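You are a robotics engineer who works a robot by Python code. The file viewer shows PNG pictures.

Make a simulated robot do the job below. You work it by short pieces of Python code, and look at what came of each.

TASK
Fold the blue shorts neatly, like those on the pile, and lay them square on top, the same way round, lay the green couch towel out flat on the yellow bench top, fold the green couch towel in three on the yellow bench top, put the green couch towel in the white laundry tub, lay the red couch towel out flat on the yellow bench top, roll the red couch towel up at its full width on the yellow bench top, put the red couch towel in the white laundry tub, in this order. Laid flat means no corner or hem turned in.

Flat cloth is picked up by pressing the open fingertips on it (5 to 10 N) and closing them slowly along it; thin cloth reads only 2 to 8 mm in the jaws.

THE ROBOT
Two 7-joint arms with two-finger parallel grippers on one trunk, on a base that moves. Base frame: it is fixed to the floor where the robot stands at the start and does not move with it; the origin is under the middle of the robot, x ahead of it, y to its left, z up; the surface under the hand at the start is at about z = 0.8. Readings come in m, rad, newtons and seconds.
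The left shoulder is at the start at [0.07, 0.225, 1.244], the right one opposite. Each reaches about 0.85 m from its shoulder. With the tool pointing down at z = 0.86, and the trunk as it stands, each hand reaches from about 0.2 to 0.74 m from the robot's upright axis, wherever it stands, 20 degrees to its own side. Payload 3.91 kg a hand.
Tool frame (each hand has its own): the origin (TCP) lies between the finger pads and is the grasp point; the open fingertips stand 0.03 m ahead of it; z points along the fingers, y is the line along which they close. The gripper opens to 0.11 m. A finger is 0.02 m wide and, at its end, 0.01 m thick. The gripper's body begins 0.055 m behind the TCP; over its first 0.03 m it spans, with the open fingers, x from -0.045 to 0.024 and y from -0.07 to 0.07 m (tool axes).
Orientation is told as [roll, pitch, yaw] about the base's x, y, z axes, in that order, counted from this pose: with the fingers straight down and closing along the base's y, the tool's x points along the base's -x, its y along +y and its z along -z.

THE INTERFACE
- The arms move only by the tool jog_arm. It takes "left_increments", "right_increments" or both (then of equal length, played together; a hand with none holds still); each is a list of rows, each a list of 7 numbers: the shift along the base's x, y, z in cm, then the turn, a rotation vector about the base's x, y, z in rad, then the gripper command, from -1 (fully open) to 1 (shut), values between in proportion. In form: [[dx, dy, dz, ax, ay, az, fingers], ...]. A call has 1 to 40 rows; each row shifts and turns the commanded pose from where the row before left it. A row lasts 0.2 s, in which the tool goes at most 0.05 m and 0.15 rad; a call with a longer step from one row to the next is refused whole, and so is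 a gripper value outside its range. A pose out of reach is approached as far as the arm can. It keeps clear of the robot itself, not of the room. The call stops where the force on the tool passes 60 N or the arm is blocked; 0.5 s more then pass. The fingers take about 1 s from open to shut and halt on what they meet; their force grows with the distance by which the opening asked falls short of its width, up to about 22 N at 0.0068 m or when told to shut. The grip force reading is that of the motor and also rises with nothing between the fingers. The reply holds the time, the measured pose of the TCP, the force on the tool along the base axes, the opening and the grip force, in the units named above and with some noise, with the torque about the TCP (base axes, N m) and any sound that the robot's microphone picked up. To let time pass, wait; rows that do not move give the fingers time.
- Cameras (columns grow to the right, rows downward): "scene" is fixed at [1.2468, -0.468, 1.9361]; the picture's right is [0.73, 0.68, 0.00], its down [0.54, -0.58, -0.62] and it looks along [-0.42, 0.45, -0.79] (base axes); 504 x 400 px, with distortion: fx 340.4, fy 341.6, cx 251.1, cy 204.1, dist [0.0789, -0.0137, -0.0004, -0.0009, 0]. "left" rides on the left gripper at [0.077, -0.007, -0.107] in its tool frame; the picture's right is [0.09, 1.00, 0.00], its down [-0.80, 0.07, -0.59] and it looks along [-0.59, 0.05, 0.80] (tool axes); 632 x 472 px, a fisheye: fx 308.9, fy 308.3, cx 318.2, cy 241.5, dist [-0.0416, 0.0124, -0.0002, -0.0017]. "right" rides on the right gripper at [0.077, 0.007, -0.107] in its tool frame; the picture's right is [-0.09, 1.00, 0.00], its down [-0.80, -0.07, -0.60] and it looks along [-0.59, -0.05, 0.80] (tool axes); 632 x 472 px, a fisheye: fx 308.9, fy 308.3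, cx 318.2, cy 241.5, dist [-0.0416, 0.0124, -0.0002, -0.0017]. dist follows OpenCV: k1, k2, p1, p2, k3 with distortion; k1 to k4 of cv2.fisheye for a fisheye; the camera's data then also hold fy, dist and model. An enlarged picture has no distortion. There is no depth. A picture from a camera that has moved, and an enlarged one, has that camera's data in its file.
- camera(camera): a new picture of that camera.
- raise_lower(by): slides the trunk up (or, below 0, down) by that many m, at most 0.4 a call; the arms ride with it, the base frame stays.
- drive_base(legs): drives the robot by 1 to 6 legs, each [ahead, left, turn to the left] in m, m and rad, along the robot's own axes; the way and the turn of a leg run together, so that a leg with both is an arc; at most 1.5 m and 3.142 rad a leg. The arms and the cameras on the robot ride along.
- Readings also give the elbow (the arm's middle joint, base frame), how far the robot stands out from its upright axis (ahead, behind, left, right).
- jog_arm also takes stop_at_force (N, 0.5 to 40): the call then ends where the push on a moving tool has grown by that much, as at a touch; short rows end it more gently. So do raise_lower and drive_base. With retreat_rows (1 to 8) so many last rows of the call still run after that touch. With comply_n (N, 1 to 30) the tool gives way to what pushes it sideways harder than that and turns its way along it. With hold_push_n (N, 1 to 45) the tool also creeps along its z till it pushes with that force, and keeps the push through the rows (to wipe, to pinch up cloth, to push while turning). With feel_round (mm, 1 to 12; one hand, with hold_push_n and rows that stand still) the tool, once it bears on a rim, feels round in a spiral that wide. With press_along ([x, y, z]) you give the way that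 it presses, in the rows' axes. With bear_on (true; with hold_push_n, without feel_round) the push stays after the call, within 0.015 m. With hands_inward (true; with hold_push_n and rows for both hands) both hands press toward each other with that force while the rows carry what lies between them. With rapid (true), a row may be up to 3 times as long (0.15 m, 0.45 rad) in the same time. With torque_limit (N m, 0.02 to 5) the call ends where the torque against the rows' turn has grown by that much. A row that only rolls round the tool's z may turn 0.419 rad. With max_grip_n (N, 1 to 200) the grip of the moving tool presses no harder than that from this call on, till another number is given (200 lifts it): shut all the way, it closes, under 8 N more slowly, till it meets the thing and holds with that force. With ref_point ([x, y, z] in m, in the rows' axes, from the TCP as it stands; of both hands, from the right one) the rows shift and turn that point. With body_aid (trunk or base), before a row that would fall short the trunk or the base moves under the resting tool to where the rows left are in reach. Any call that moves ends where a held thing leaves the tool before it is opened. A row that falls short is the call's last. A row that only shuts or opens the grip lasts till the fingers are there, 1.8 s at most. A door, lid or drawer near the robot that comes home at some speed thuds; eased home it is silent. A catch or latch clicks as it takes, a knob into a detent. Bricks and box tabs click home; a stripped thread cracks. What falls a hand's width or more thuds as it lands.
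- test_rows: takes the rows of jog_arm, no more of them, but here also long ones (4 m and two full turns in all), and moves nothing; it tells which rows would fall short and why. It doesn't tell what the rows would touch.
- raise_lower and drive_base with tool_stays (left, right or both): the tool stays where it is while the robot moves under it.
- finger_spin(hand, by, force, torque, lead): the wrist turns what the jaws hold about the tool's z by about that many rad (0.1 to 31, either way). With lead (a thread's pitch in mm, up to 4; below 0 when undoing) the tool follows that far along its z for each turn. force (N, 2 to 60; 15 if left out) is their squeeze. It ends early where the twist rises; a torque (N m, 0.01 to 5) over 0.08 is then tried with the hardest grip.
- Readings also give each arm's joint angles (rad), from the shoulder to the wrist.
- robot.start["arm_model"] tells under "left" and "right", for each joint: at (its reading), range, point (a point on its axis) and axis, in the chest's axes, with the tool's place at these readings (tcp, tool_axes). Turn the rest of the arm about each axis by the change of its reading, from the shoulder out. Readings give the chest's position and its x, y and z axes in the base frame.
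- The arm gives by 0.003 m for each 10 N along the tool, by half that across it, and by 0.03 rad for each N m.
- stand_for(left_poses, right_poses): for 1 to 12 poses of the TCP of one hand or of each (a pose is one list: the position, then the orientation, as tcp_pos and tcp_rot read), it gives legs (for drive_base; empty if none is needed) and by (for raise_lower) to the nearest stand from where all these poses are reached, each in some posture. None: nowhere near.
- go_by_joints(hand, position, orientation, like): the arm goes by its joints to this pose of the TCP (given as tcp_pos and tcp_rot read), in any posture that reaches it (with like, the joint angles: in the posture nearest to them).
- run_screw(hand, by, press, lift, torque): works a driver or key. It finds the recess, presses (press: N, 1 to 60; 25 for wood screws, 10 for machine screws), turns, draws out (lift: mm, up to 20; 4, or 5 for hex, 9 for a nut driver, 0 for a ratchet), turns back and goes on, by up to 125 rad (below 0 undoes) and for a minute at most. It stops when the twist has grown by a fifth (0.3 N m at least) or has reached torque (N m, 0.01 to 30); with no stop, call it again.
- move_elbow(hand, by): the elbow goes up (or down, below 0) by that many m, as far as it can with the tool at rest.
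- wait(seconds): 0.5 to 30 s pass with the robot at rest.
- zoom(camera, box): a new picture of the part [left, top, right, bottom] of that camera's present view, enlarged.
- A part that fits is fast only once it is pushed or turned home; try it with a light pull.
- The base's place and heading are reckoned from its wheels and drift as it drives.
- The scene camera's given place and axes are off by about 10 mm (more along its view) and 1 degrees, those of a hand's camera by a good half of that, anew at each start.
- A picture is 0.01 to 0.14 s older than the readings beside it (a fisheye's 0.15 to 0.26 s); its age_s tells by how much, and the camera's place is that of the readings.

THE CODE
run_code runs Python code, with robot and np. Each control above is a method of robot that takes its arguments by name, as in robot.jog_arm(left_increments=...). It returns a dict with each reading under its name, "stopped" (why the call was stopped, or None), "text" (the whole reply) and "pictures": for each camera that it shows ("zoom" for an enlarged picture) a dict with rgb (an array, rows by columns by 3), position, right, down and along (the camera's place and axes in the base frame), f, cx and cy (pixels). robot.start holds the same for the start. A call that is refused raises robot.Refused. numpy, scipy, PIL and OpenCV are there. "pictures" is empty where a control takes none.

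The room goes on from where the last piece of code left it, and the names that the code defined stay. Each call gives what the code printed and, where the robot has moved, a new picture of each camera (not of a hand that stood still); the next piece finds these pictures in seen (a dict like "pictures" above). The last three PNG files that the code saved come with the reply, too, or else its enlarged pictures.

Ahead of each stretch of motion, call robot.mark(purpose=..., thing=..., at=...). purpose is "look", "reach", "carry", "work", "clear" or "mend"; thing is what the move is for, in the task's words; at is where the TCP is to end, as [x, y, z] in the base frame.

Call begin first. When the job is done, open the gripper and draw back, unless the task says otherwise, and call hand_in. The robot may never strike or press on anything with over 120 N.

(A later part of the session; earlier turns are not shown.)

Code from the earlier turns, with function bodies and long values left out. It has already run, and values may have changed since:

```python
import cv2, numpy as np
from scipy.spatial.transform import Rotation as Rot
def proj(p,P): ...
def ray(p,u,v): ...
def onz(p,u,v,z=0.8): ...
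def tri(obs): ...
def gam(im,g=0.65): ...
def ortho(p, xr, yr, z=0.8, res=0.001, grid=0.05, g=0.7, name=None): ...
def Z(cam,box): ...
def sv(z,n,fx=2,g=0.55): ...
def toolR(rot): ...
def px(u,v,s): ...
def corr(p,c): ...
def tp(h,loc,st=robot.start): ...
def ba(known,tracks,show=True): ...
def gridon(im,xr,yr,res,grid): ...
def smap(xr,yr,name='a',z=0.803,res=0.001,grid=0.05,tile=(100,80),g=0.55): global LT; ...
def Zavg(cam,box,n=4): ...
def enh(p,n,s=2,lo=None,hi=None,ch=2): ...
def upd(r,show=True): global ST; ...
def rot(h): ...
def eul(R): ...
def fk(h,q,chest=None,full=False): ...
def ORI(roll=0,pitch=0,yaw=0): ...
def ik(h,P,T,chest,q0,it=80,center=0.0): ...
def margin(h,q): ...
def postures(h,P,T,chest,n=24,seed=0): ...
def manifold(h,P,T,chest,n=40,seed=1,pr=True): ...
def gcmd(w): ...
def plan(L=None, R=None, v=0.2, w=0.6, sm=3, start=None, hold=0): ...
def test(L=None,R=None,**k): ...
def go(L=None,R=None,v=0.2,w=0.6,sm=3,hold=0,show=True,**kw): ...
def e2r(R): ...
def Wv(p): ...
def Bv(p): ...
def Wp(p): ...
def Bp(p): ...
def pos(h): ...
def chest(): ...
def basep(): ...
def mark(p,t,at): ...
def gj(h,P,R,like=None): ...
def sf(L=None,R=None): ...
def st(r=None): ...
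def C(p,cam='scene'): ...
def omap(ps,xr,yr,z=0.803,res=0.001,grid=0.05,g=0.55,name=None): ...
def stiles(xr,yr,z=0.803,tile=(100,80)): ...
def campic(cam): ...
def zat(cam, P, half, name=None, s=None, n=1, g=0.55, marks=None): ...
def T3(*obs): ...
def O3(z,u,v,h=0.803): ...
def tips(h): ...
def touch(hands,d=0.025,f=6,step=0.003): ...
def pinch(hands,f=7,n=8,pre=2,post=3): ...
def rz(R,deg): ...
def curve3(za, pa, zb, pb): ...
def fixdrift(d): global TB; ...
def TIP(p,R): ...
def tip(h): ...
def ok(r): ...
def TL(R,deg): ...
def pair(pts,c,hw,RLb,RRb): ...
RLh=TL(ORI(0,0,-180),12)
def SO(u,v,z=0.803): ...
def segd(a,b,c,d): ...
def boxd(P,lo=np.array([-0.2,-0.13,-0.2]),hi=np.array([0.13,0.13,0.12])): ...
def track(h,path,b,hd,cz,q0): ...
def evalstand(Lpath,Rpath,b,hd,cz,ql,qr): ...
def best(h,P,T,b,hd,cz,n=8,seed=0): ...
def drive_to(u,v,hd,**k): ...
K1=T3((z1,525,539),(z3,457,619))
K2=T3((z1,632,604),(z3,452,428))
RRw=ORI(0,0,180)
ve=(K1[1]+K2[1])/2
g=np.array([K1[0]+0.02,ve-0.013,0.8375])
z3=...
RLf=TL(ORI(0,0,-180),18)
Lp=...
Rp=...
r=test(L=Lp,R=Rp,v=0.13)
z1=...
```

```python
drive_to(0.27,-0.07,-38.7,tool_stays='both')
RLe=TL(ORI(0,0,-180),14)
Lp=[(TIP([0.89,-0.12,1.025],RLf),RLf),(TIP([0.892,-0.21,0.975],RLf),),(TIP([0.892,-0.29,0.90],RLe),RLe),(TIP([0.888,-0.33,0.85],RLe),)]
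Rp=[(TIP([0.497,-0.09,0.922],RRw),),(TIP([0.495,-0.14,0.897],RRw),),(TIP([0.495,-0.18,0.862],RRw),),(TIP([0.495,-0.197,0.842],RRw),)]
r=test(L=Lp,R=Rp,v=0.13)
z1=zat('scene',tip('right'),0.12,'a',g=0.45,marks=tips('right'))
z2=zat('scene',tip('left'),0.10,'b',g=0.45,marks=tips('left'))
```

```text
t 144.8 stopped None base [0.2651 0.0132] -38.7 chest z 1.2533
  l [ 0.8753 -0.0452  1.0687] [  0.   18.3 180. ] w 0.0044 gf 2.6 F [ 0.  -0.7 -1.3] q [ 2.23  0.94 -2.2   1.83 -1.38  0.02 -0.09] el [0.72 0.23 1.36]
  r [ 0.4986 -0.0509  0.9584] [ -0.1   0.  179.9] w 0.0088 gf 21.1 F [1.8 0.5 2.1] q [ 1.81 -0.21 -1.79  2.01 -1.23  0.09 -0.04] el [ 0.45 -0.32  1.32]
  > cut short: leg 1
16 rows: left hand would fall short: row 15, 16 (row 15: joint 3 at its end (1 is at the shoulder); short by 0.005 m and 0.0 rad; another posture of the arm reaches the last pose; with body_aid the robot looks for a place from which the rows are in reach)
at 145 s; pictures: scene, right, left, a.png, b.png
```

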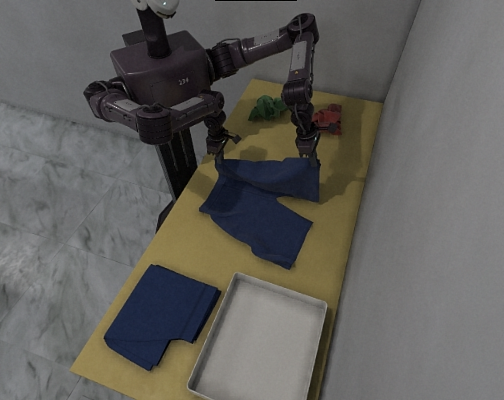

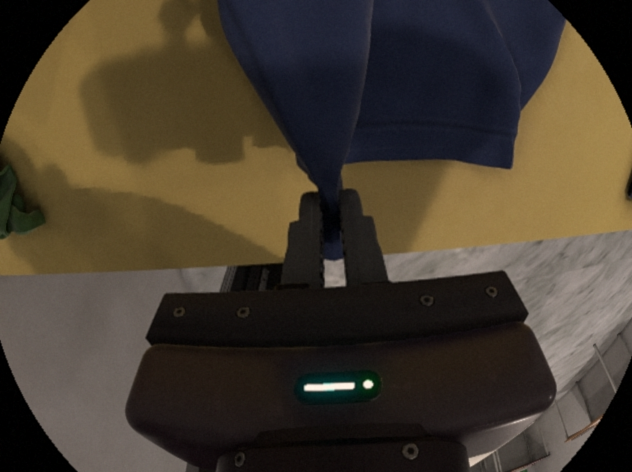

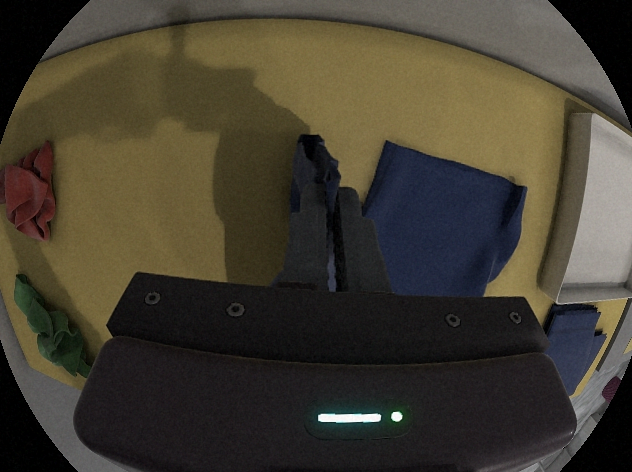

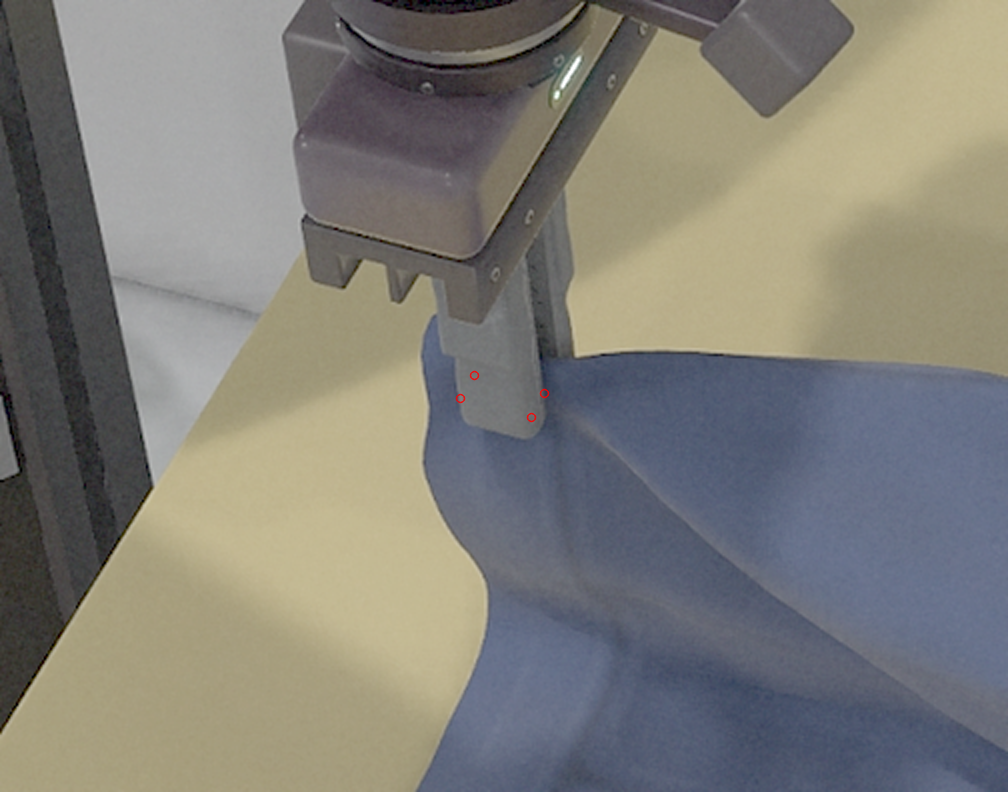

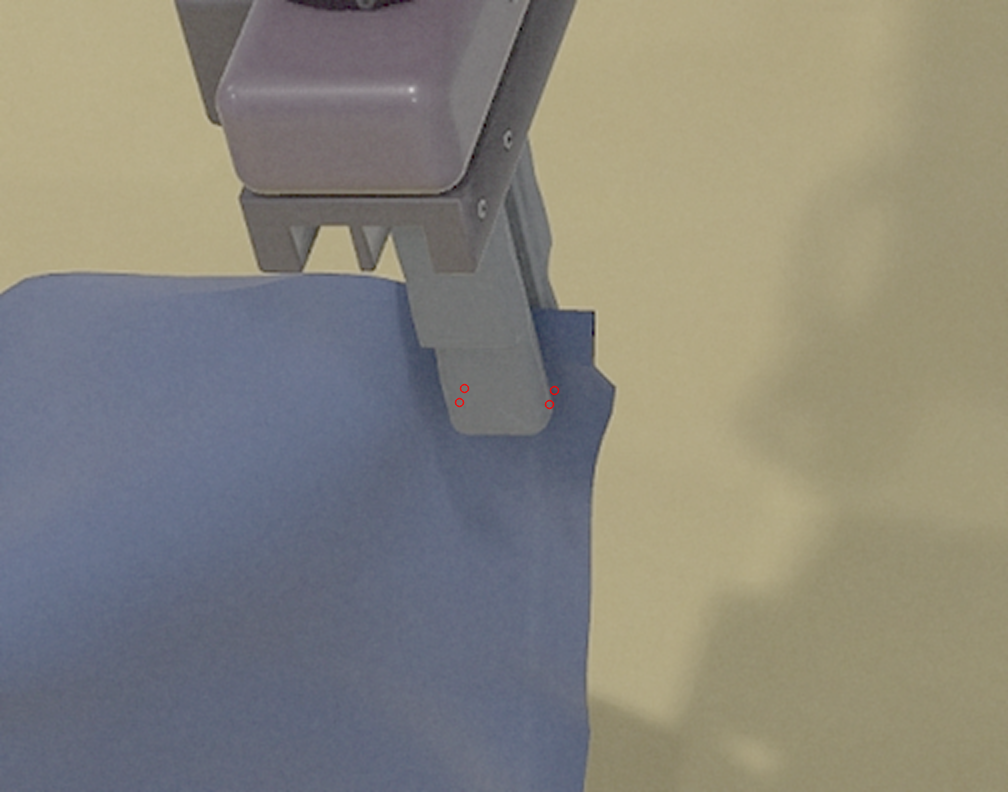

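```python
def TX(R,deg): return Rot.from_euler('x',deg,degrees=True).as_matrix()@R   # + : fingers point to +v
RLe=TL(ORI(0,0,-180),24); RRe=TX(RRw,20)
Lp=[(TIP([0.89,-0.12,1.025],RLf),RLf),(TIP([0.892,-0.21,0.975],RLe),RLe),(TIP([0.892,-0.29,0.90],RLe),RLe),(TIP([0.888,-0.33,0.85],RLe),)]
Rp=[(TIP([0.497,-0.09,0.922],RRw),),(TIP([0.495,-0.14,0.897],TX(RRw,8)),TX(RRw,8)),(TIP([0.495,-0.18,0.862],TX(RRw,16)),TX(RRw,16)),(TIP([0.495,-0.197,0.842],RRe),RRe)]
r=test(L=Lp+[(TIP([0.885,-0.34,0.82],RLe),)],R=Rp+[(None,)],v=0.13)
if ok(r):
    go(L=Lp,R=Rp,v=0.12)
    smap((0.36,1.0),(-0.44,0.10),'a',z=0.81,res=0.0006,tile=(110,87),g=0.45);
```

```text
17 rows: left hand would fall short: row 17 (row 17: joint 3 at its end (1 is at the shoulder); short by 0.01 m and 0.0 rad; another posture of the arm reaches the last pose; with body_aid the robot looks for a place from which the rows are in reach)
at 146 s; pictures: scene
```

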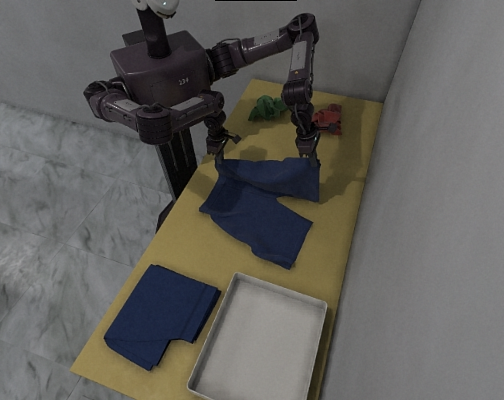

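```python
b,hd=basep(); drive_to(b[0]+0.008,b[1]-0.05,np.degrees(hd))
RLe=TL(ORI(0,0,-180),20)
Lp=[(TIP([0.892,-0.21,0.975],RLe),RLe),(TIP([0.892,-0.29,0.90],RLe),RLe),(TIP([0.888,-0.33,0.85],RLe),)]
Rp=Rp[1:]
r=test(L=Lp+[(TIP([0.885,-0.34,0.82],RLe),)],R=Rp+[(None,)],v=0.13)
if ok(r):
    go(L=Lp,R=Rp,v=0.12)
    smap((0.36,1.0),(-0.44,0.10),'a',z=0.81,res=0.0006,tile=(110,87),g=0.45);
```

```text
t 147.1 stopped None base [ 0.2681 -0.0367] -38.3 chest z 1.2532
  l [ 0.8851 -0.0967  1.0683] [ -0.1  18.3 180. ] w 0.0044 gf 2.0 F [ 1.5 -0.9 -1.5] q [ 2.23  0.94 -2.2   1.83 -1.38  0.02 -0.09] el [0.73 0.18 1.36]
  r [ 0.5082 -0.1023  0.9581] [ -0.3  -0.1 179.9] w 0.0088 gf 20.7 F [0.9 0.5 0.5] q [ 1.81 -0.21 -1.79  2.01 -1.23  0.09 -0.04] el [ 0.46 -0.37  1.32]
15 rows: every row is in reach
t 150.6 stopped None base [ 0.268  -0.0365] -38.2 chest z 1.2529
  l [ 0.8767 -0.3288  0.8779] [   0.1   20.  -179.7] w 0.0047 gf 2.6 F [ 1.1  0.7 -1.3] q [ 1.6   0.11 -2.19  0.92 -1.07  0.03  0.  ] el [ 0.71 -0.08  1.25]
  r [ 0.4937 -0.2062  0.87  ] [-19.9   0.  179.9] w 0.0088 gf 21.1 F [ 0.5  1.2 -0.5] q [ 1.6   0.38 -2.09  2.06 -0.82 -0.01 -0.64] el [ 0.35 -0.51  1.25]
  > left joints allow a turn about the tool's z of: [3.142, -6.283]
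  > right joints allow a turn about the tool's z of: [3.84, -2.618]
  miss {'left': [-1.1, 1.2, -0.3], 'right': [-1.3, 1.0, -0.2]}
at 151 s; pictures: scene, right, left, a.png
```

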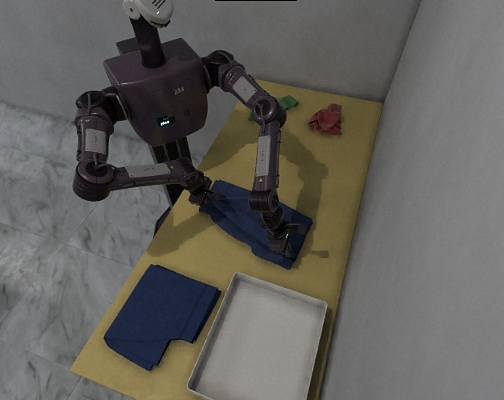

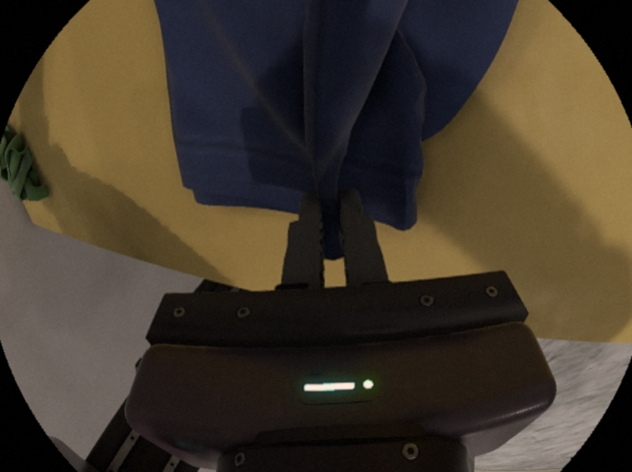

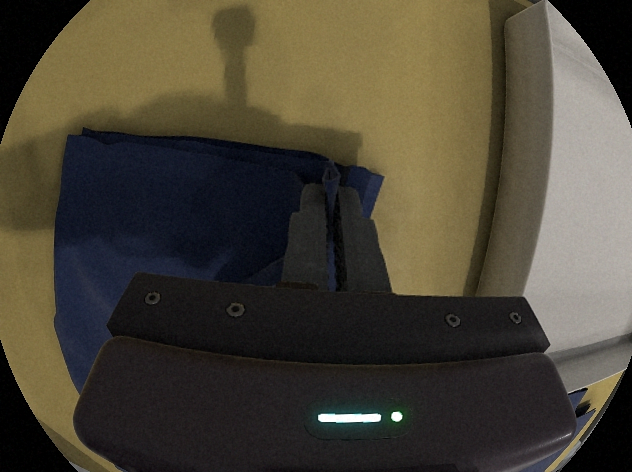

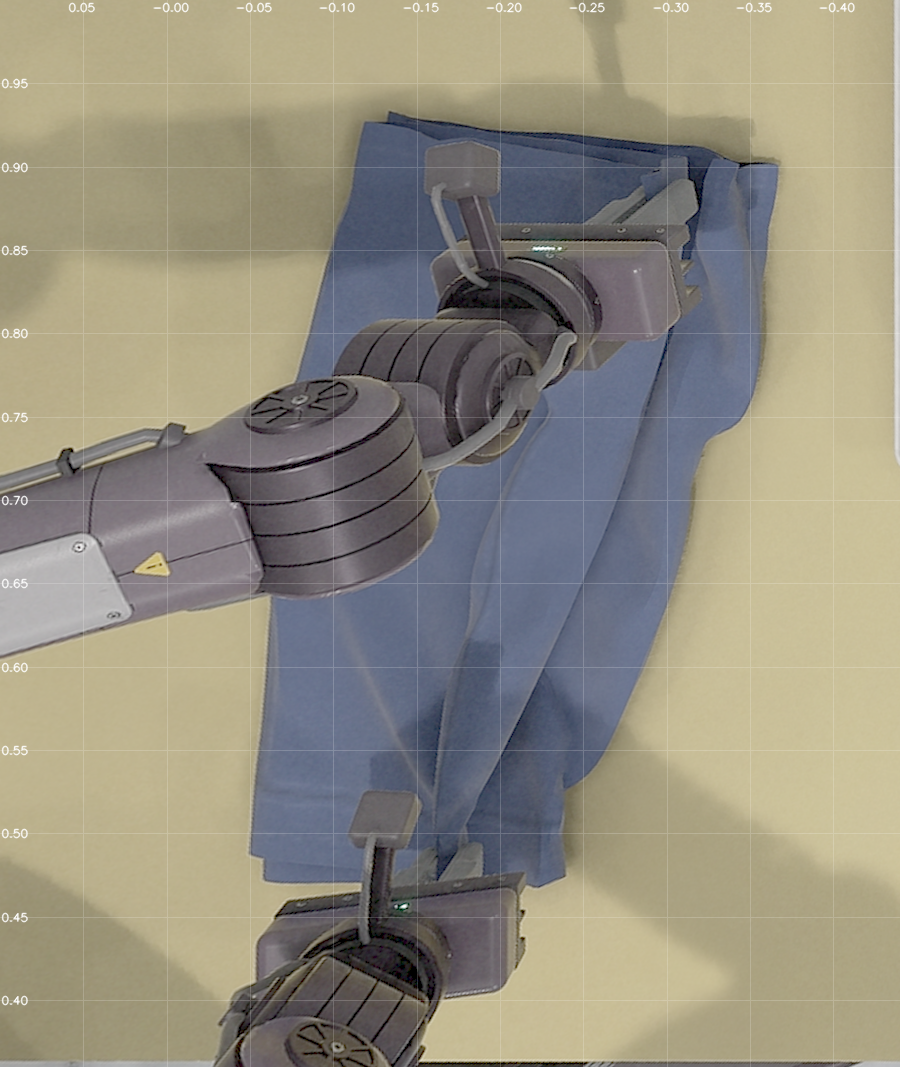

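```python
RRe=TX(RRw,36)
for tx in (14,8,0):
    RLe2=TX(TL(ORI(0,0,-180),22),tx)
    tl=np.array([0.890,-0.343,0.826]); tr=np.array([0.494,-0.204,0.828])
    Lp=[(TIP(tl,RLe2),RLe2)]; Rp=[(TIP(tr,RRe),RRe)]
    r=test(L=Lp,R=Rp,v=0.06)
    if ok(r): break
if ok(r):
    go(L=Lp,R=Rp,v=0.06,w=0.4,show=False)
    mark('clear','blue shorts',[0.85,-0.33,0.95])
    go(L=[(None,None,0.03),(TIP(tl+[-0.012,-0.012,0.05],RLe2),),(TIP(tl+[-0.03,0.0,0.11],RLe),RLe)],R=[(None,None,0.03),(TIP(tr+[0,-0.035,0.035],RRe),),(TIP(tr+[0,-0.045,0.10],RRe),)],v=[0.1,0.07,0.14])
    smap((0.36,1.0),(-0.44,0.10),'a',z=0.81,res=0.0006,tile=(110,87),g=0.45);
```

```text
5 rows: every row is in reach
t 157.5 stopped None base [ 0.2681 -0.0365] -38.2 chest z 1.2536
  l [ 0.8493 -0.3425  0.964 ] [ -0.1  20.  179.8] w 0.0296 gf 0.1 F [ 0.5 -1.2 -0.8] q [ 0.83 -0.09 -0.11  1.06 -1.26 -1.82 -1.11] el [ 0.63 -0.07  1.07]
  r [ 0.4937 -0.2673  0.9518] [-36.2  -0.2 179.9] w 0.0299 gf 0.0 F [-1.   0.2 -0.2] q [ 1.74  0.73 -2.06  2.09 -0.79  0.42 -0.85] el [ 0.25 -0.55  1.28]
  > left joints allow a turn about the tool's z of: [2.094, -1.047]
  > right joints allow a turn about the tool's z of: [4.014, -2.269]
  miss {'left': [-0.4, 0.5, -0.2], 'right': [-0.3, -0.7, -0.5]}
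at 158 s; pictures: scene, right, left, a.png
```

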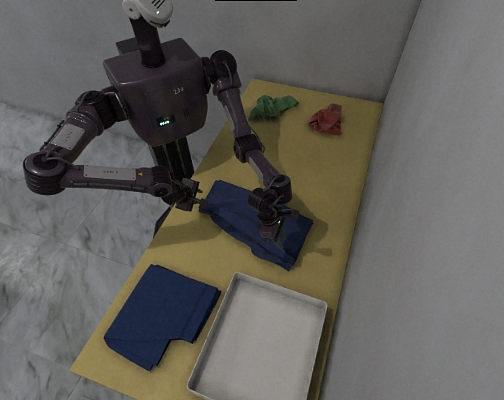

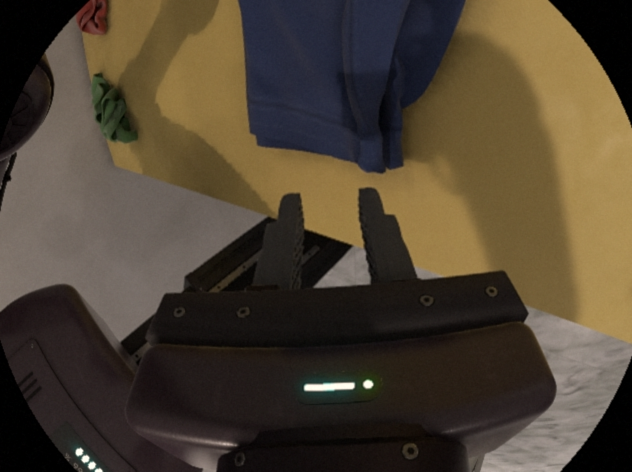

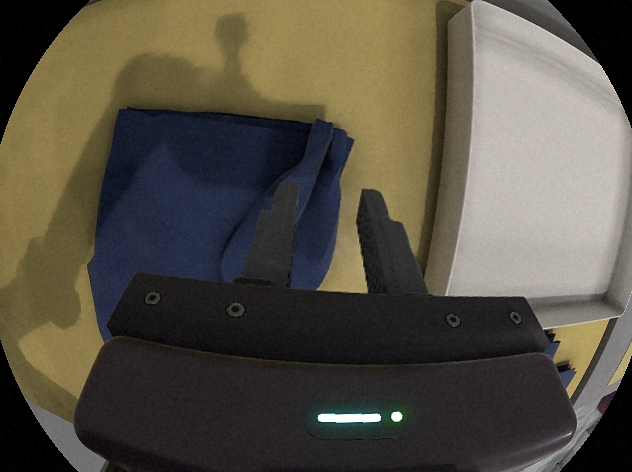

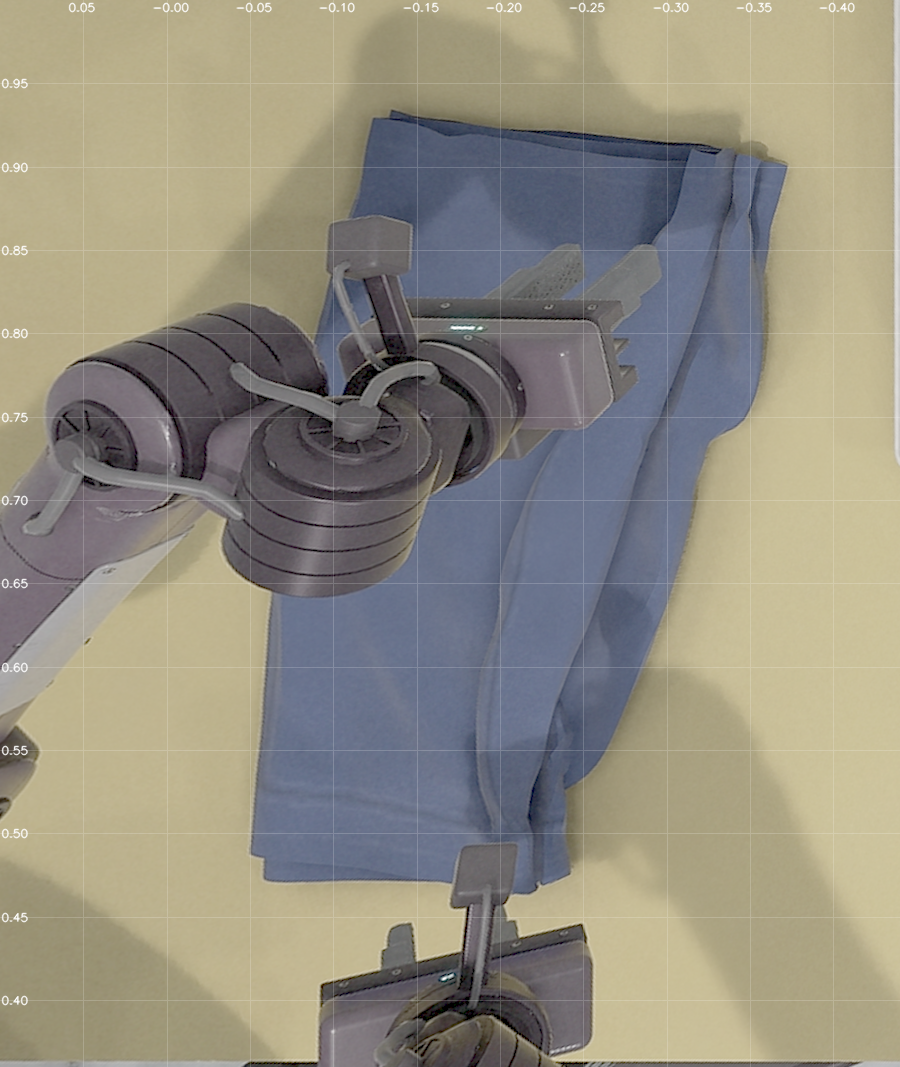

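```python
z1=zat('left',[0.82,-0.29,0.82],0.11,'a',g=0.4,n=2)
z2=zat('right',[0.56,-0.22,0.82],0.11,'b',g=0.4,n=2)
z3=zat('scene',[0.64,-0.24,0.82],0.2,'c',g=0.42,n=2)
```

```text
at 158 s; pictures: a.png, b.png, c.png
```

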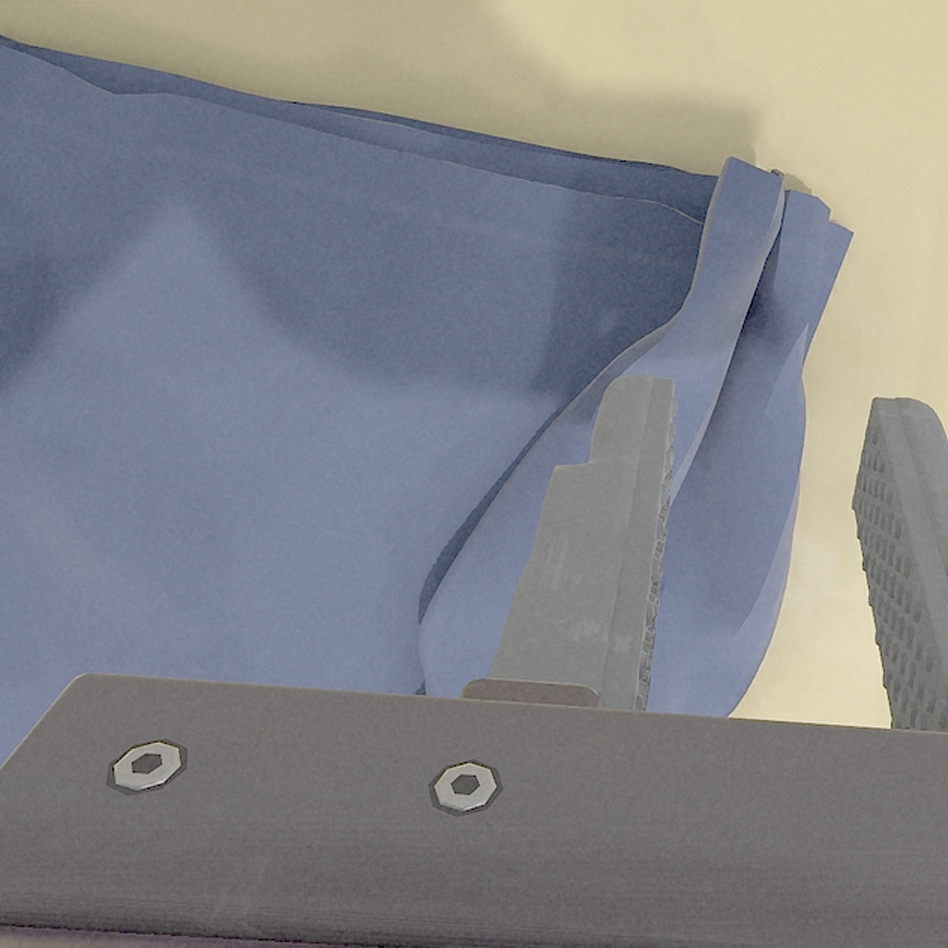

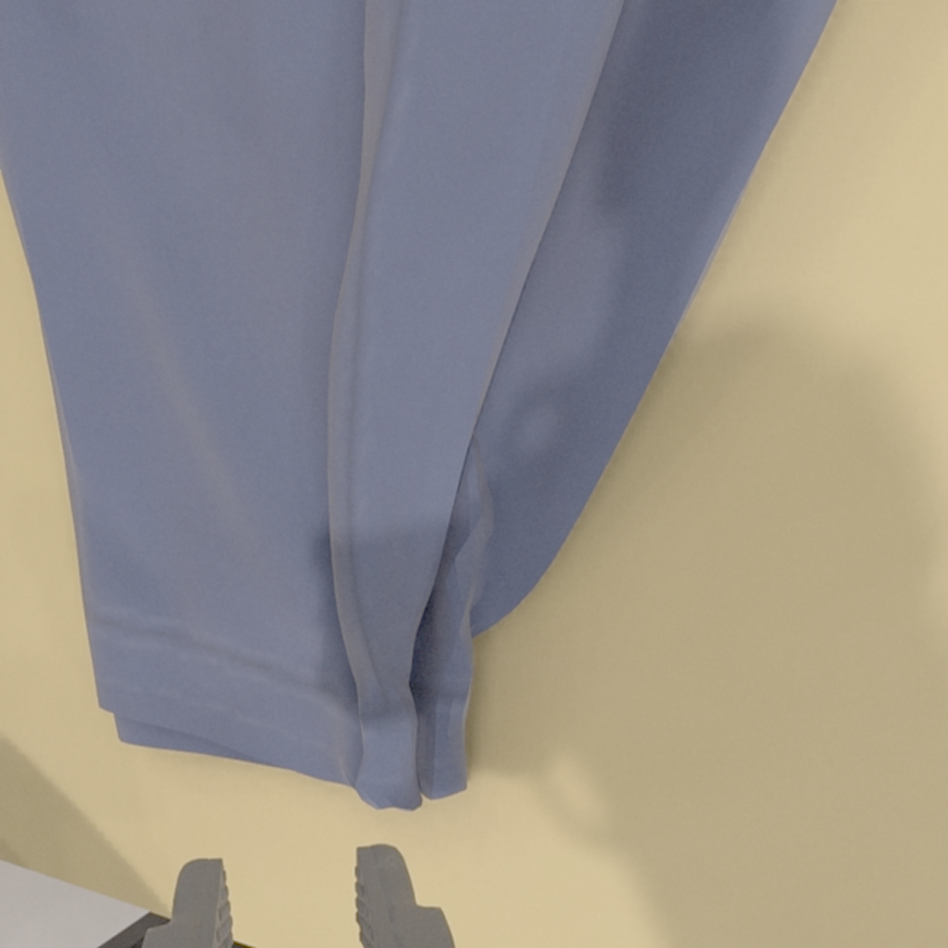

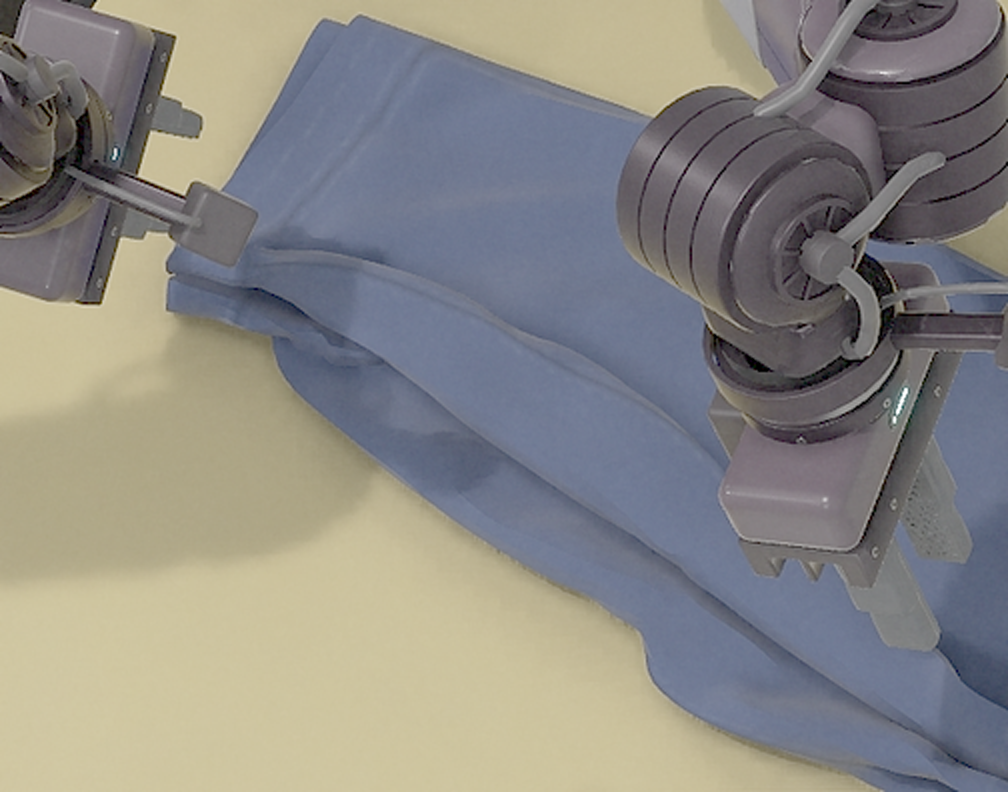

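```python
Rs=ORI(0,0,-113); s0=np.array([0.733,-0.203,0.811]); s1=np.array([0.69,-0.345,0.812])
Lp=[(TIP(s0+[0.01,0,0.06],Rs),Rs,0.10),(TIP(s0,Rs),),(TIP(s1,Rs),),(TIP(s1+[-0.005,-0.015,0.012],Rs),),(TIP(s1+[0,0,0.13],Rs),)]
v=[0.18,0.08,0.09,0.09,0.15]
r=test(L=Lp,v=v)
if ok(r):
    mark('mend','blue shorts',TIP(s1,Rs)); go(L=Lp,v=v)
    z3=zat('scene',[0.69,-0.22,0.82],0.28,'c',g=0.42,n=2)
```

```text
30 rows: left hand would fall short: row 29, 30 (row 29: joint 6 at its end (1 is at the shoulder); short by 0.02 m and 0.0 rad; another posture of the arm reaches the last pose; with body_aid the robot looks for a place from which the rows are in reach)
at 158 s; pictures: scene
```

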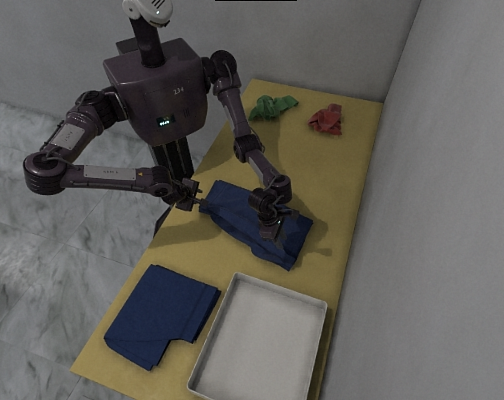

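```python
Rs2=ORI(0,-25,-100)
Lp=Lp[:4]+[(TIP(s1+[0.01,0.0,0.07],Rs2),Rs2),([0.78,-0.15,0.97],ORI(0,-35,-70),0.06)]
v=[0.18,0.08,0.09,0.09,0.15,0.2]
r=test(L=Lp,v=v)
if ok(r):
    mark('mend','blue shorts',TIP(s1,Rs)); go(L=Lp,v=v)
    smap((0.40,1.0),(-0.44,0.05),'a',z=0.812,res=0.0006,tile=(110,87),g=0.45);
```

```text
35 rows: left hand would fall short: row 25, 27 (row 25: the arm would meet the robot's body; short by 0.011 m and 0.052 rad; another posture of the arm reaches the last pose; with body_aid the robot looks for a place from which the rows are in reach)
at 158 s; pictures: scene
```

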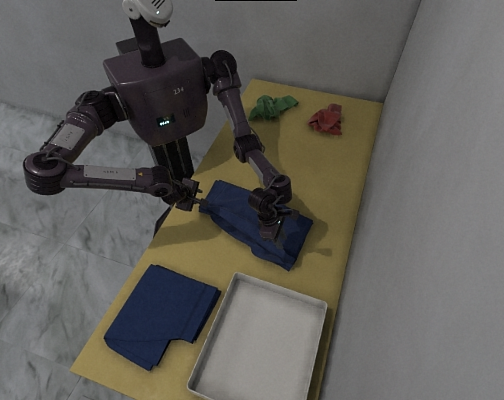

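```python
Rs=ORI(0,0,247)
Rp=[(TIP(s0+[-0.06,-0.01,0.08],Rs),Rs,0.10),(TIP(s0+[0,0,0.03],Rs),),(TIP(s0,Rs),),(TIP(s1,Rs),),(TIP(s1+[-0.005,-0.015,0.012],Rs),),(TIP(s1+[-0.02,-0.02,0.07],Rs),),([0.52,-0.42,0.97],ORI(0,-10,200),0.06)]
Lp=[([0.86,-0.06,0.99],ORI(0,-25,-125),0.05)]+[(None,)]*6
v=[0.2,0.14,0.08,0.09,0.09,0.15,0.2]
r=test(L=Lp,R=Rp,v=v,w=0.7)
if ok(r):
    mark('mend','blue shorts',TIP(s1,Rs)); go(L=Lp,R=Rp,v=v,w=0.7)
    smap((0.40,1.0),(-0.44,0.05),'a',z=0.812,res=0.0006,tile=(110,87),g=0.45);
```

```text
34 rows: left hand would fall short: row 6, 7, 8, 9, 10, 11, 12 (row 6: joint 6 at its end (1 is at the shoulder); short by 0.026 m and 0.105 rad; another posture of the arm reaches the last pose; with body_aid the robot looks for a place from which the rows are in reach)
right hand would fall short: row 10, 11 (row 10: the arm would meet the other arm; short by 0.013 m and 0.07 rad; another posture of the arm reaches the last pose; with body_aid the robot looks for a place from which the rows are in reach)
at 158 s; pictures: scene
```

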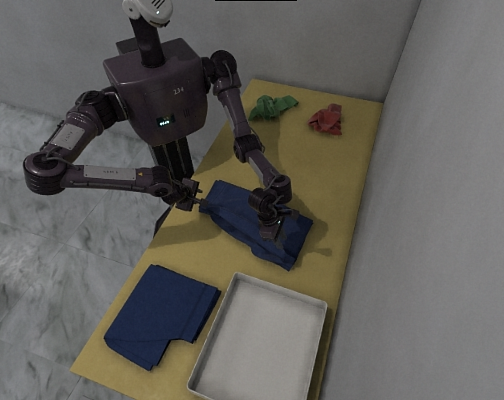

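```python
mark('clear','blue shorts',[0.86,-0.04,0.99])
gj('left',[0.86,-0.04,0.99],ORI(0,-10,-128),like=[1.8,0.9,-2.0,1.6,-1.15,0.1,0.6])
r=test(R=Rp,v=v,w=0.7)
if ok(r):
    mark('mend','blue shorts',TIP(s1,Rs)); go(R=Rp,v=v,w=0.7)
    smap((0.40,1.0),(-0.44,0.05),'a',z=0.812,res=0.0006,tile=(110,87),g=0.45);
```

```text
t 162.0 stopped None base [ 0.268  -0.0365] -38.2 chest z 1.2523
  l [ 0.8601 -0.0393  0.9897] [   0.   -10.  -128.1] w 0.0296 gf 0.1 F [ 1.9  0.1 -1.5] q [ 2.07  1.18 -2.2   1.72 -1.29  0.3   0.52] el [0.73 0.24 1.3 ]
  r [ 0.4946 -0.266   0.9523] [-36.1  -0.2 179.9] w 0.0299 gf 0.0 F [-1.  -0.3 -0.3] q [ 1.76  0.73 -2.07  2.09 -0.77  0.43 -0.84] el [ 0.25 -0.55  1.29]
34 rows: right hand would fall short: row 14, 15 (row 14: the arm would meet the robot's body; short by 0.01 m and 0.0 rad; another posture of the arm reaches the last pose; with body_aid the robot looks for a place from which the rows are in reach)
at 162 s; pictures: scene, left
```

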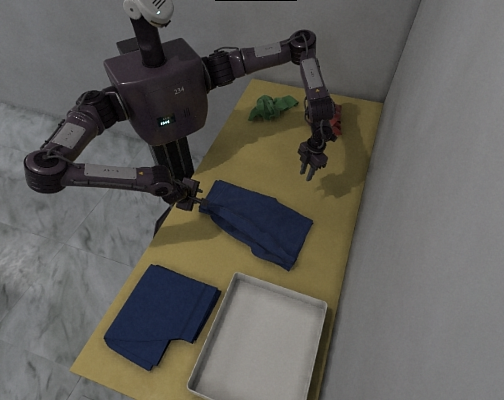

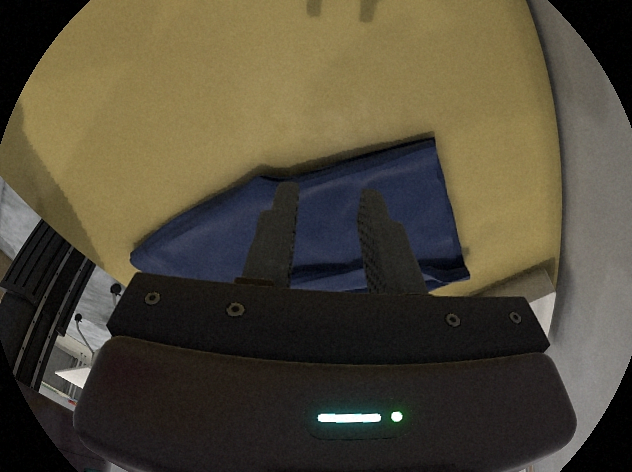

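```python
smap((0.40,1.0),(-0.44,0.05),'a',z=0.818,res=0.0006,tile=(110,87),g=0.45);
for lean in (8,14,20):
    Rs=ORI(0,lean,247); Rs0=ORI(0,0,247)
    Rp=[(TIP(s0+[-0.06,-0.01,0.08],Rs),Rs,0.10),(TIP(s0+[0,0,0.03],Rs),),(TIP(s0+[0,0,0.001],Rs),),(TIP(s1,Rs0),Rs0),(TIP(s1+[-0.005,-0.015,0.012],Rs0),),(TIP(s1+[-0.02,-0.02,0.07],Rs0),),([0.52,-0.42,0.97],ORI(0,-10,200),0.06)]
    r=test(R=Rp,v=v,w=0.7)
    if ok(r): break
print(lean)
```

```text
33 rows: every row is in reach
8
at 162 s; pictures: scene, a.png
```

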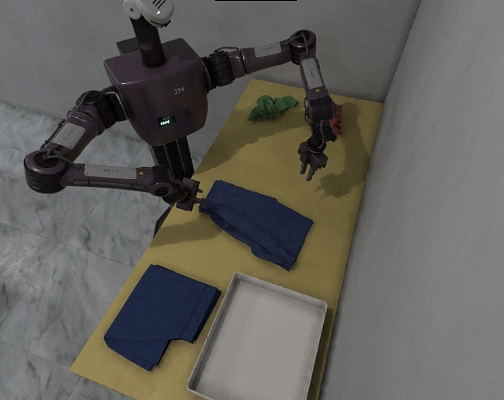

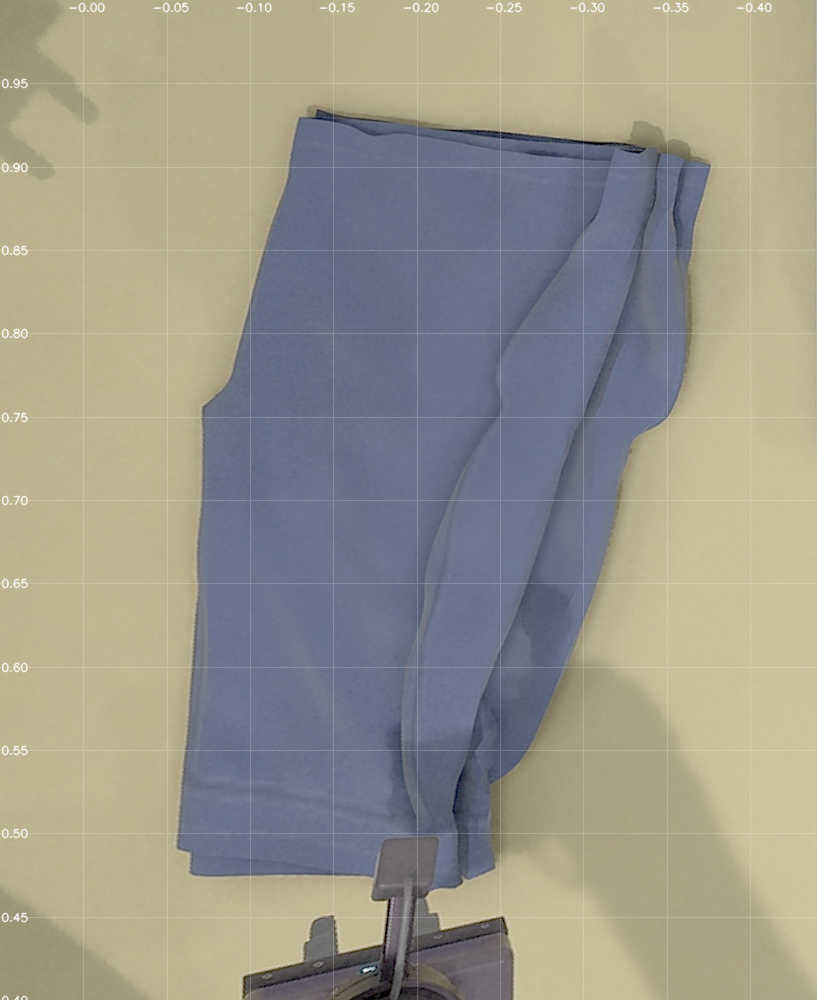

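```python
mark('mend','blue shorts',TIP(s1,Rs0)); go(R=Rp,v=v,w=0.7)
smap((0.40,1.0),(-0.44,0.05),'a',z=0.812,res=0.0006,tile=(110,87),g=0.45);
```

```text
t 169.9 stopped None base [ 0.268  -0.0365] -38.2 chest z 1.2535
  l [ 0.8604 -0.04    0.9899] [   0.   -10.  -128.1] w 0.0296 gf 0.1 F [ 0.2 -0.2 -1. ] q [ 2.07  1.18 -2.2   1.72 -1.28  0.3   0.52] el [0.73 0.24 1.3 ]
  r [ 0.52   -0.4207  0.9699] [  -0.1  -10.1 -159.8] w 0.059 gf 0.1 F [ 2.  -0.1  1. ] q [ 1.96  0.46 -2.14  1.85 -1.28  0.29 -1.29] el [ 0.32 -0.51  1.35]
  > right joints allow a turn about the tool's z of: [4.363, -1.745]
  miss {'right': [0.0, -0.7, -0.1]}
at 170 s; pictures: scene, right, a.png
```

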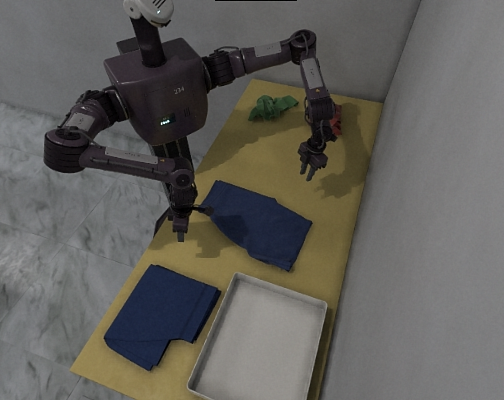

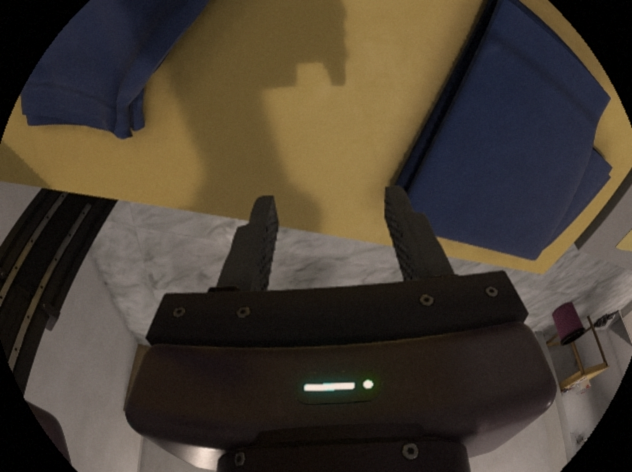

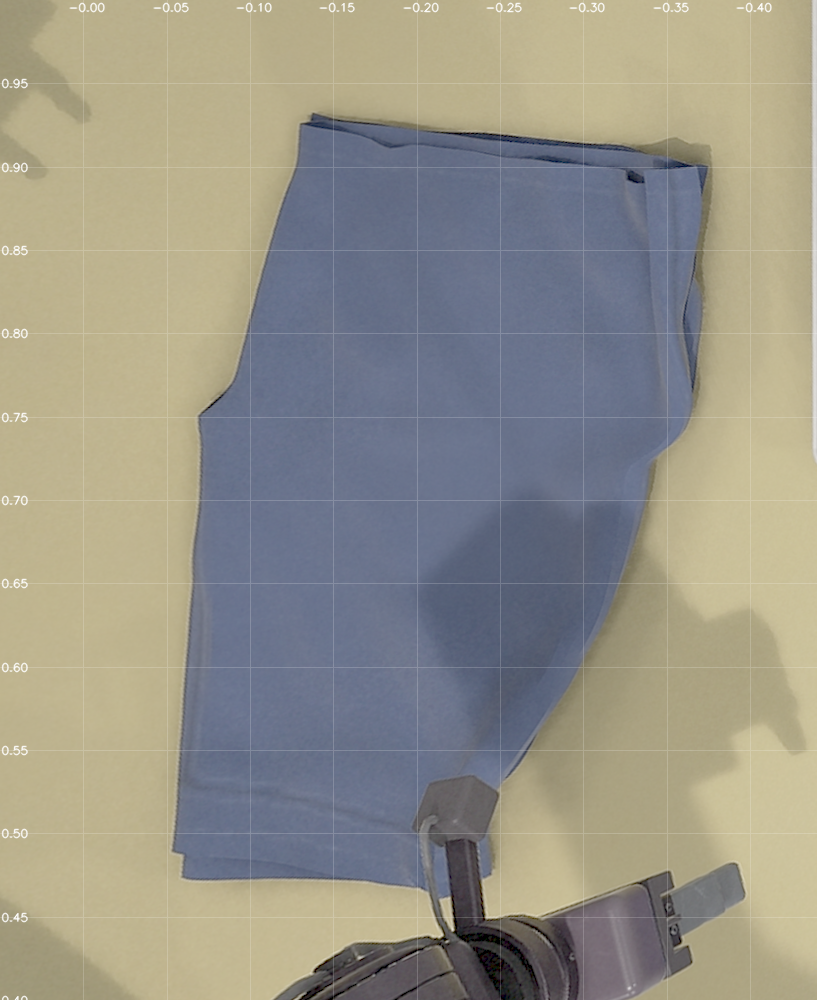

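```python
mark('reach','blue shorts',[0.485,-0.08,0.835])
drive_to(-0.02,-0.15,0)
RLw=ORI(0,-8,-90); RRw=ORI(0,-8,90)
Lp=[([0.48,-0.06,0.94],RLw,0.05)]; Rp=[([0.48,-0.235,0.94],RRw,0.05)]
r=test(L=Lp,R=Rp,w=0.7)
if ok(r):
    go(L=Lp,R=Rp,w=0.7)
    z1=zat('left',[0.49,-0.09,0.81],0.07,'a',g=0.4,n=2); z2=zat('right',[0.49,-0.21,0.81],0.07,'b',g=0.4,n=2)
    z3=zat('scene',[0.48,-0.16,0.85],0.17,'c',g=0.42,n=2,marks=tips('right')+tips('left'))
```

```text
t 172.7 stopped None base [-0.0241 -0.1489] 0.0 chest z 1.2535
  l [0.4376 0.2154 0.99  ] [ -0.  -10.  -89.3] w 0.0296 gf 0.0 F [ 0.3 -0.1 -0.5] q [ 2.06  1.18 -2.2   1.72 -1.28  0.3   0.52] el [0.16 0.35 1.3 ]
  r [ 0.4111 -0.2945  0.9698] [  -0.1  -10.1 -121. ] w 0.059 gf 0.1 F [-0.2  1.1  0.9] q [ 1.96  0.45 -2.14  1.84 -1.28  0.29 -1.3 ] el [ 0.31 -0.49  1.35]
21 rows: every row is in reach
t 178.4 stopped None base [-0.0241 -0.1489] 0.0 chest z 1.2519
  l [ 0.4786 -0.0587  0.9407] [ -0.1  -7.9 -90.2] w 0.0507 gf 0.1 F [-1.6  0.2 -0.7] q [ 1.77  0.47 -2.01  1.62 -1.09  0.22  1.15] el [0.31 0.2  1.3 ]
  r [ 0.4794 -0.2343  0.9396] [ 0.  -7.9 90.1] w 0.0502 gf 0.3 F [ 0.6 -0.   0.3] q [ 1.63  0.51 -1.81  1.59 -1.23  0.11  1.09] el [ 0.32 -0.5   1.26]
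  > left joints allow a turn about the tool's z of: [4.363, -1.92]
  > right joints allow a turn about the tool's z of: [1.92, -4.363]
  miss {'left': [-1.4, 1.3, 0.7], 'right': [-0.6, 0.7, -0.4]}
at 178 s; pictures: scene, right, left, a.png, b.png, c.png
```

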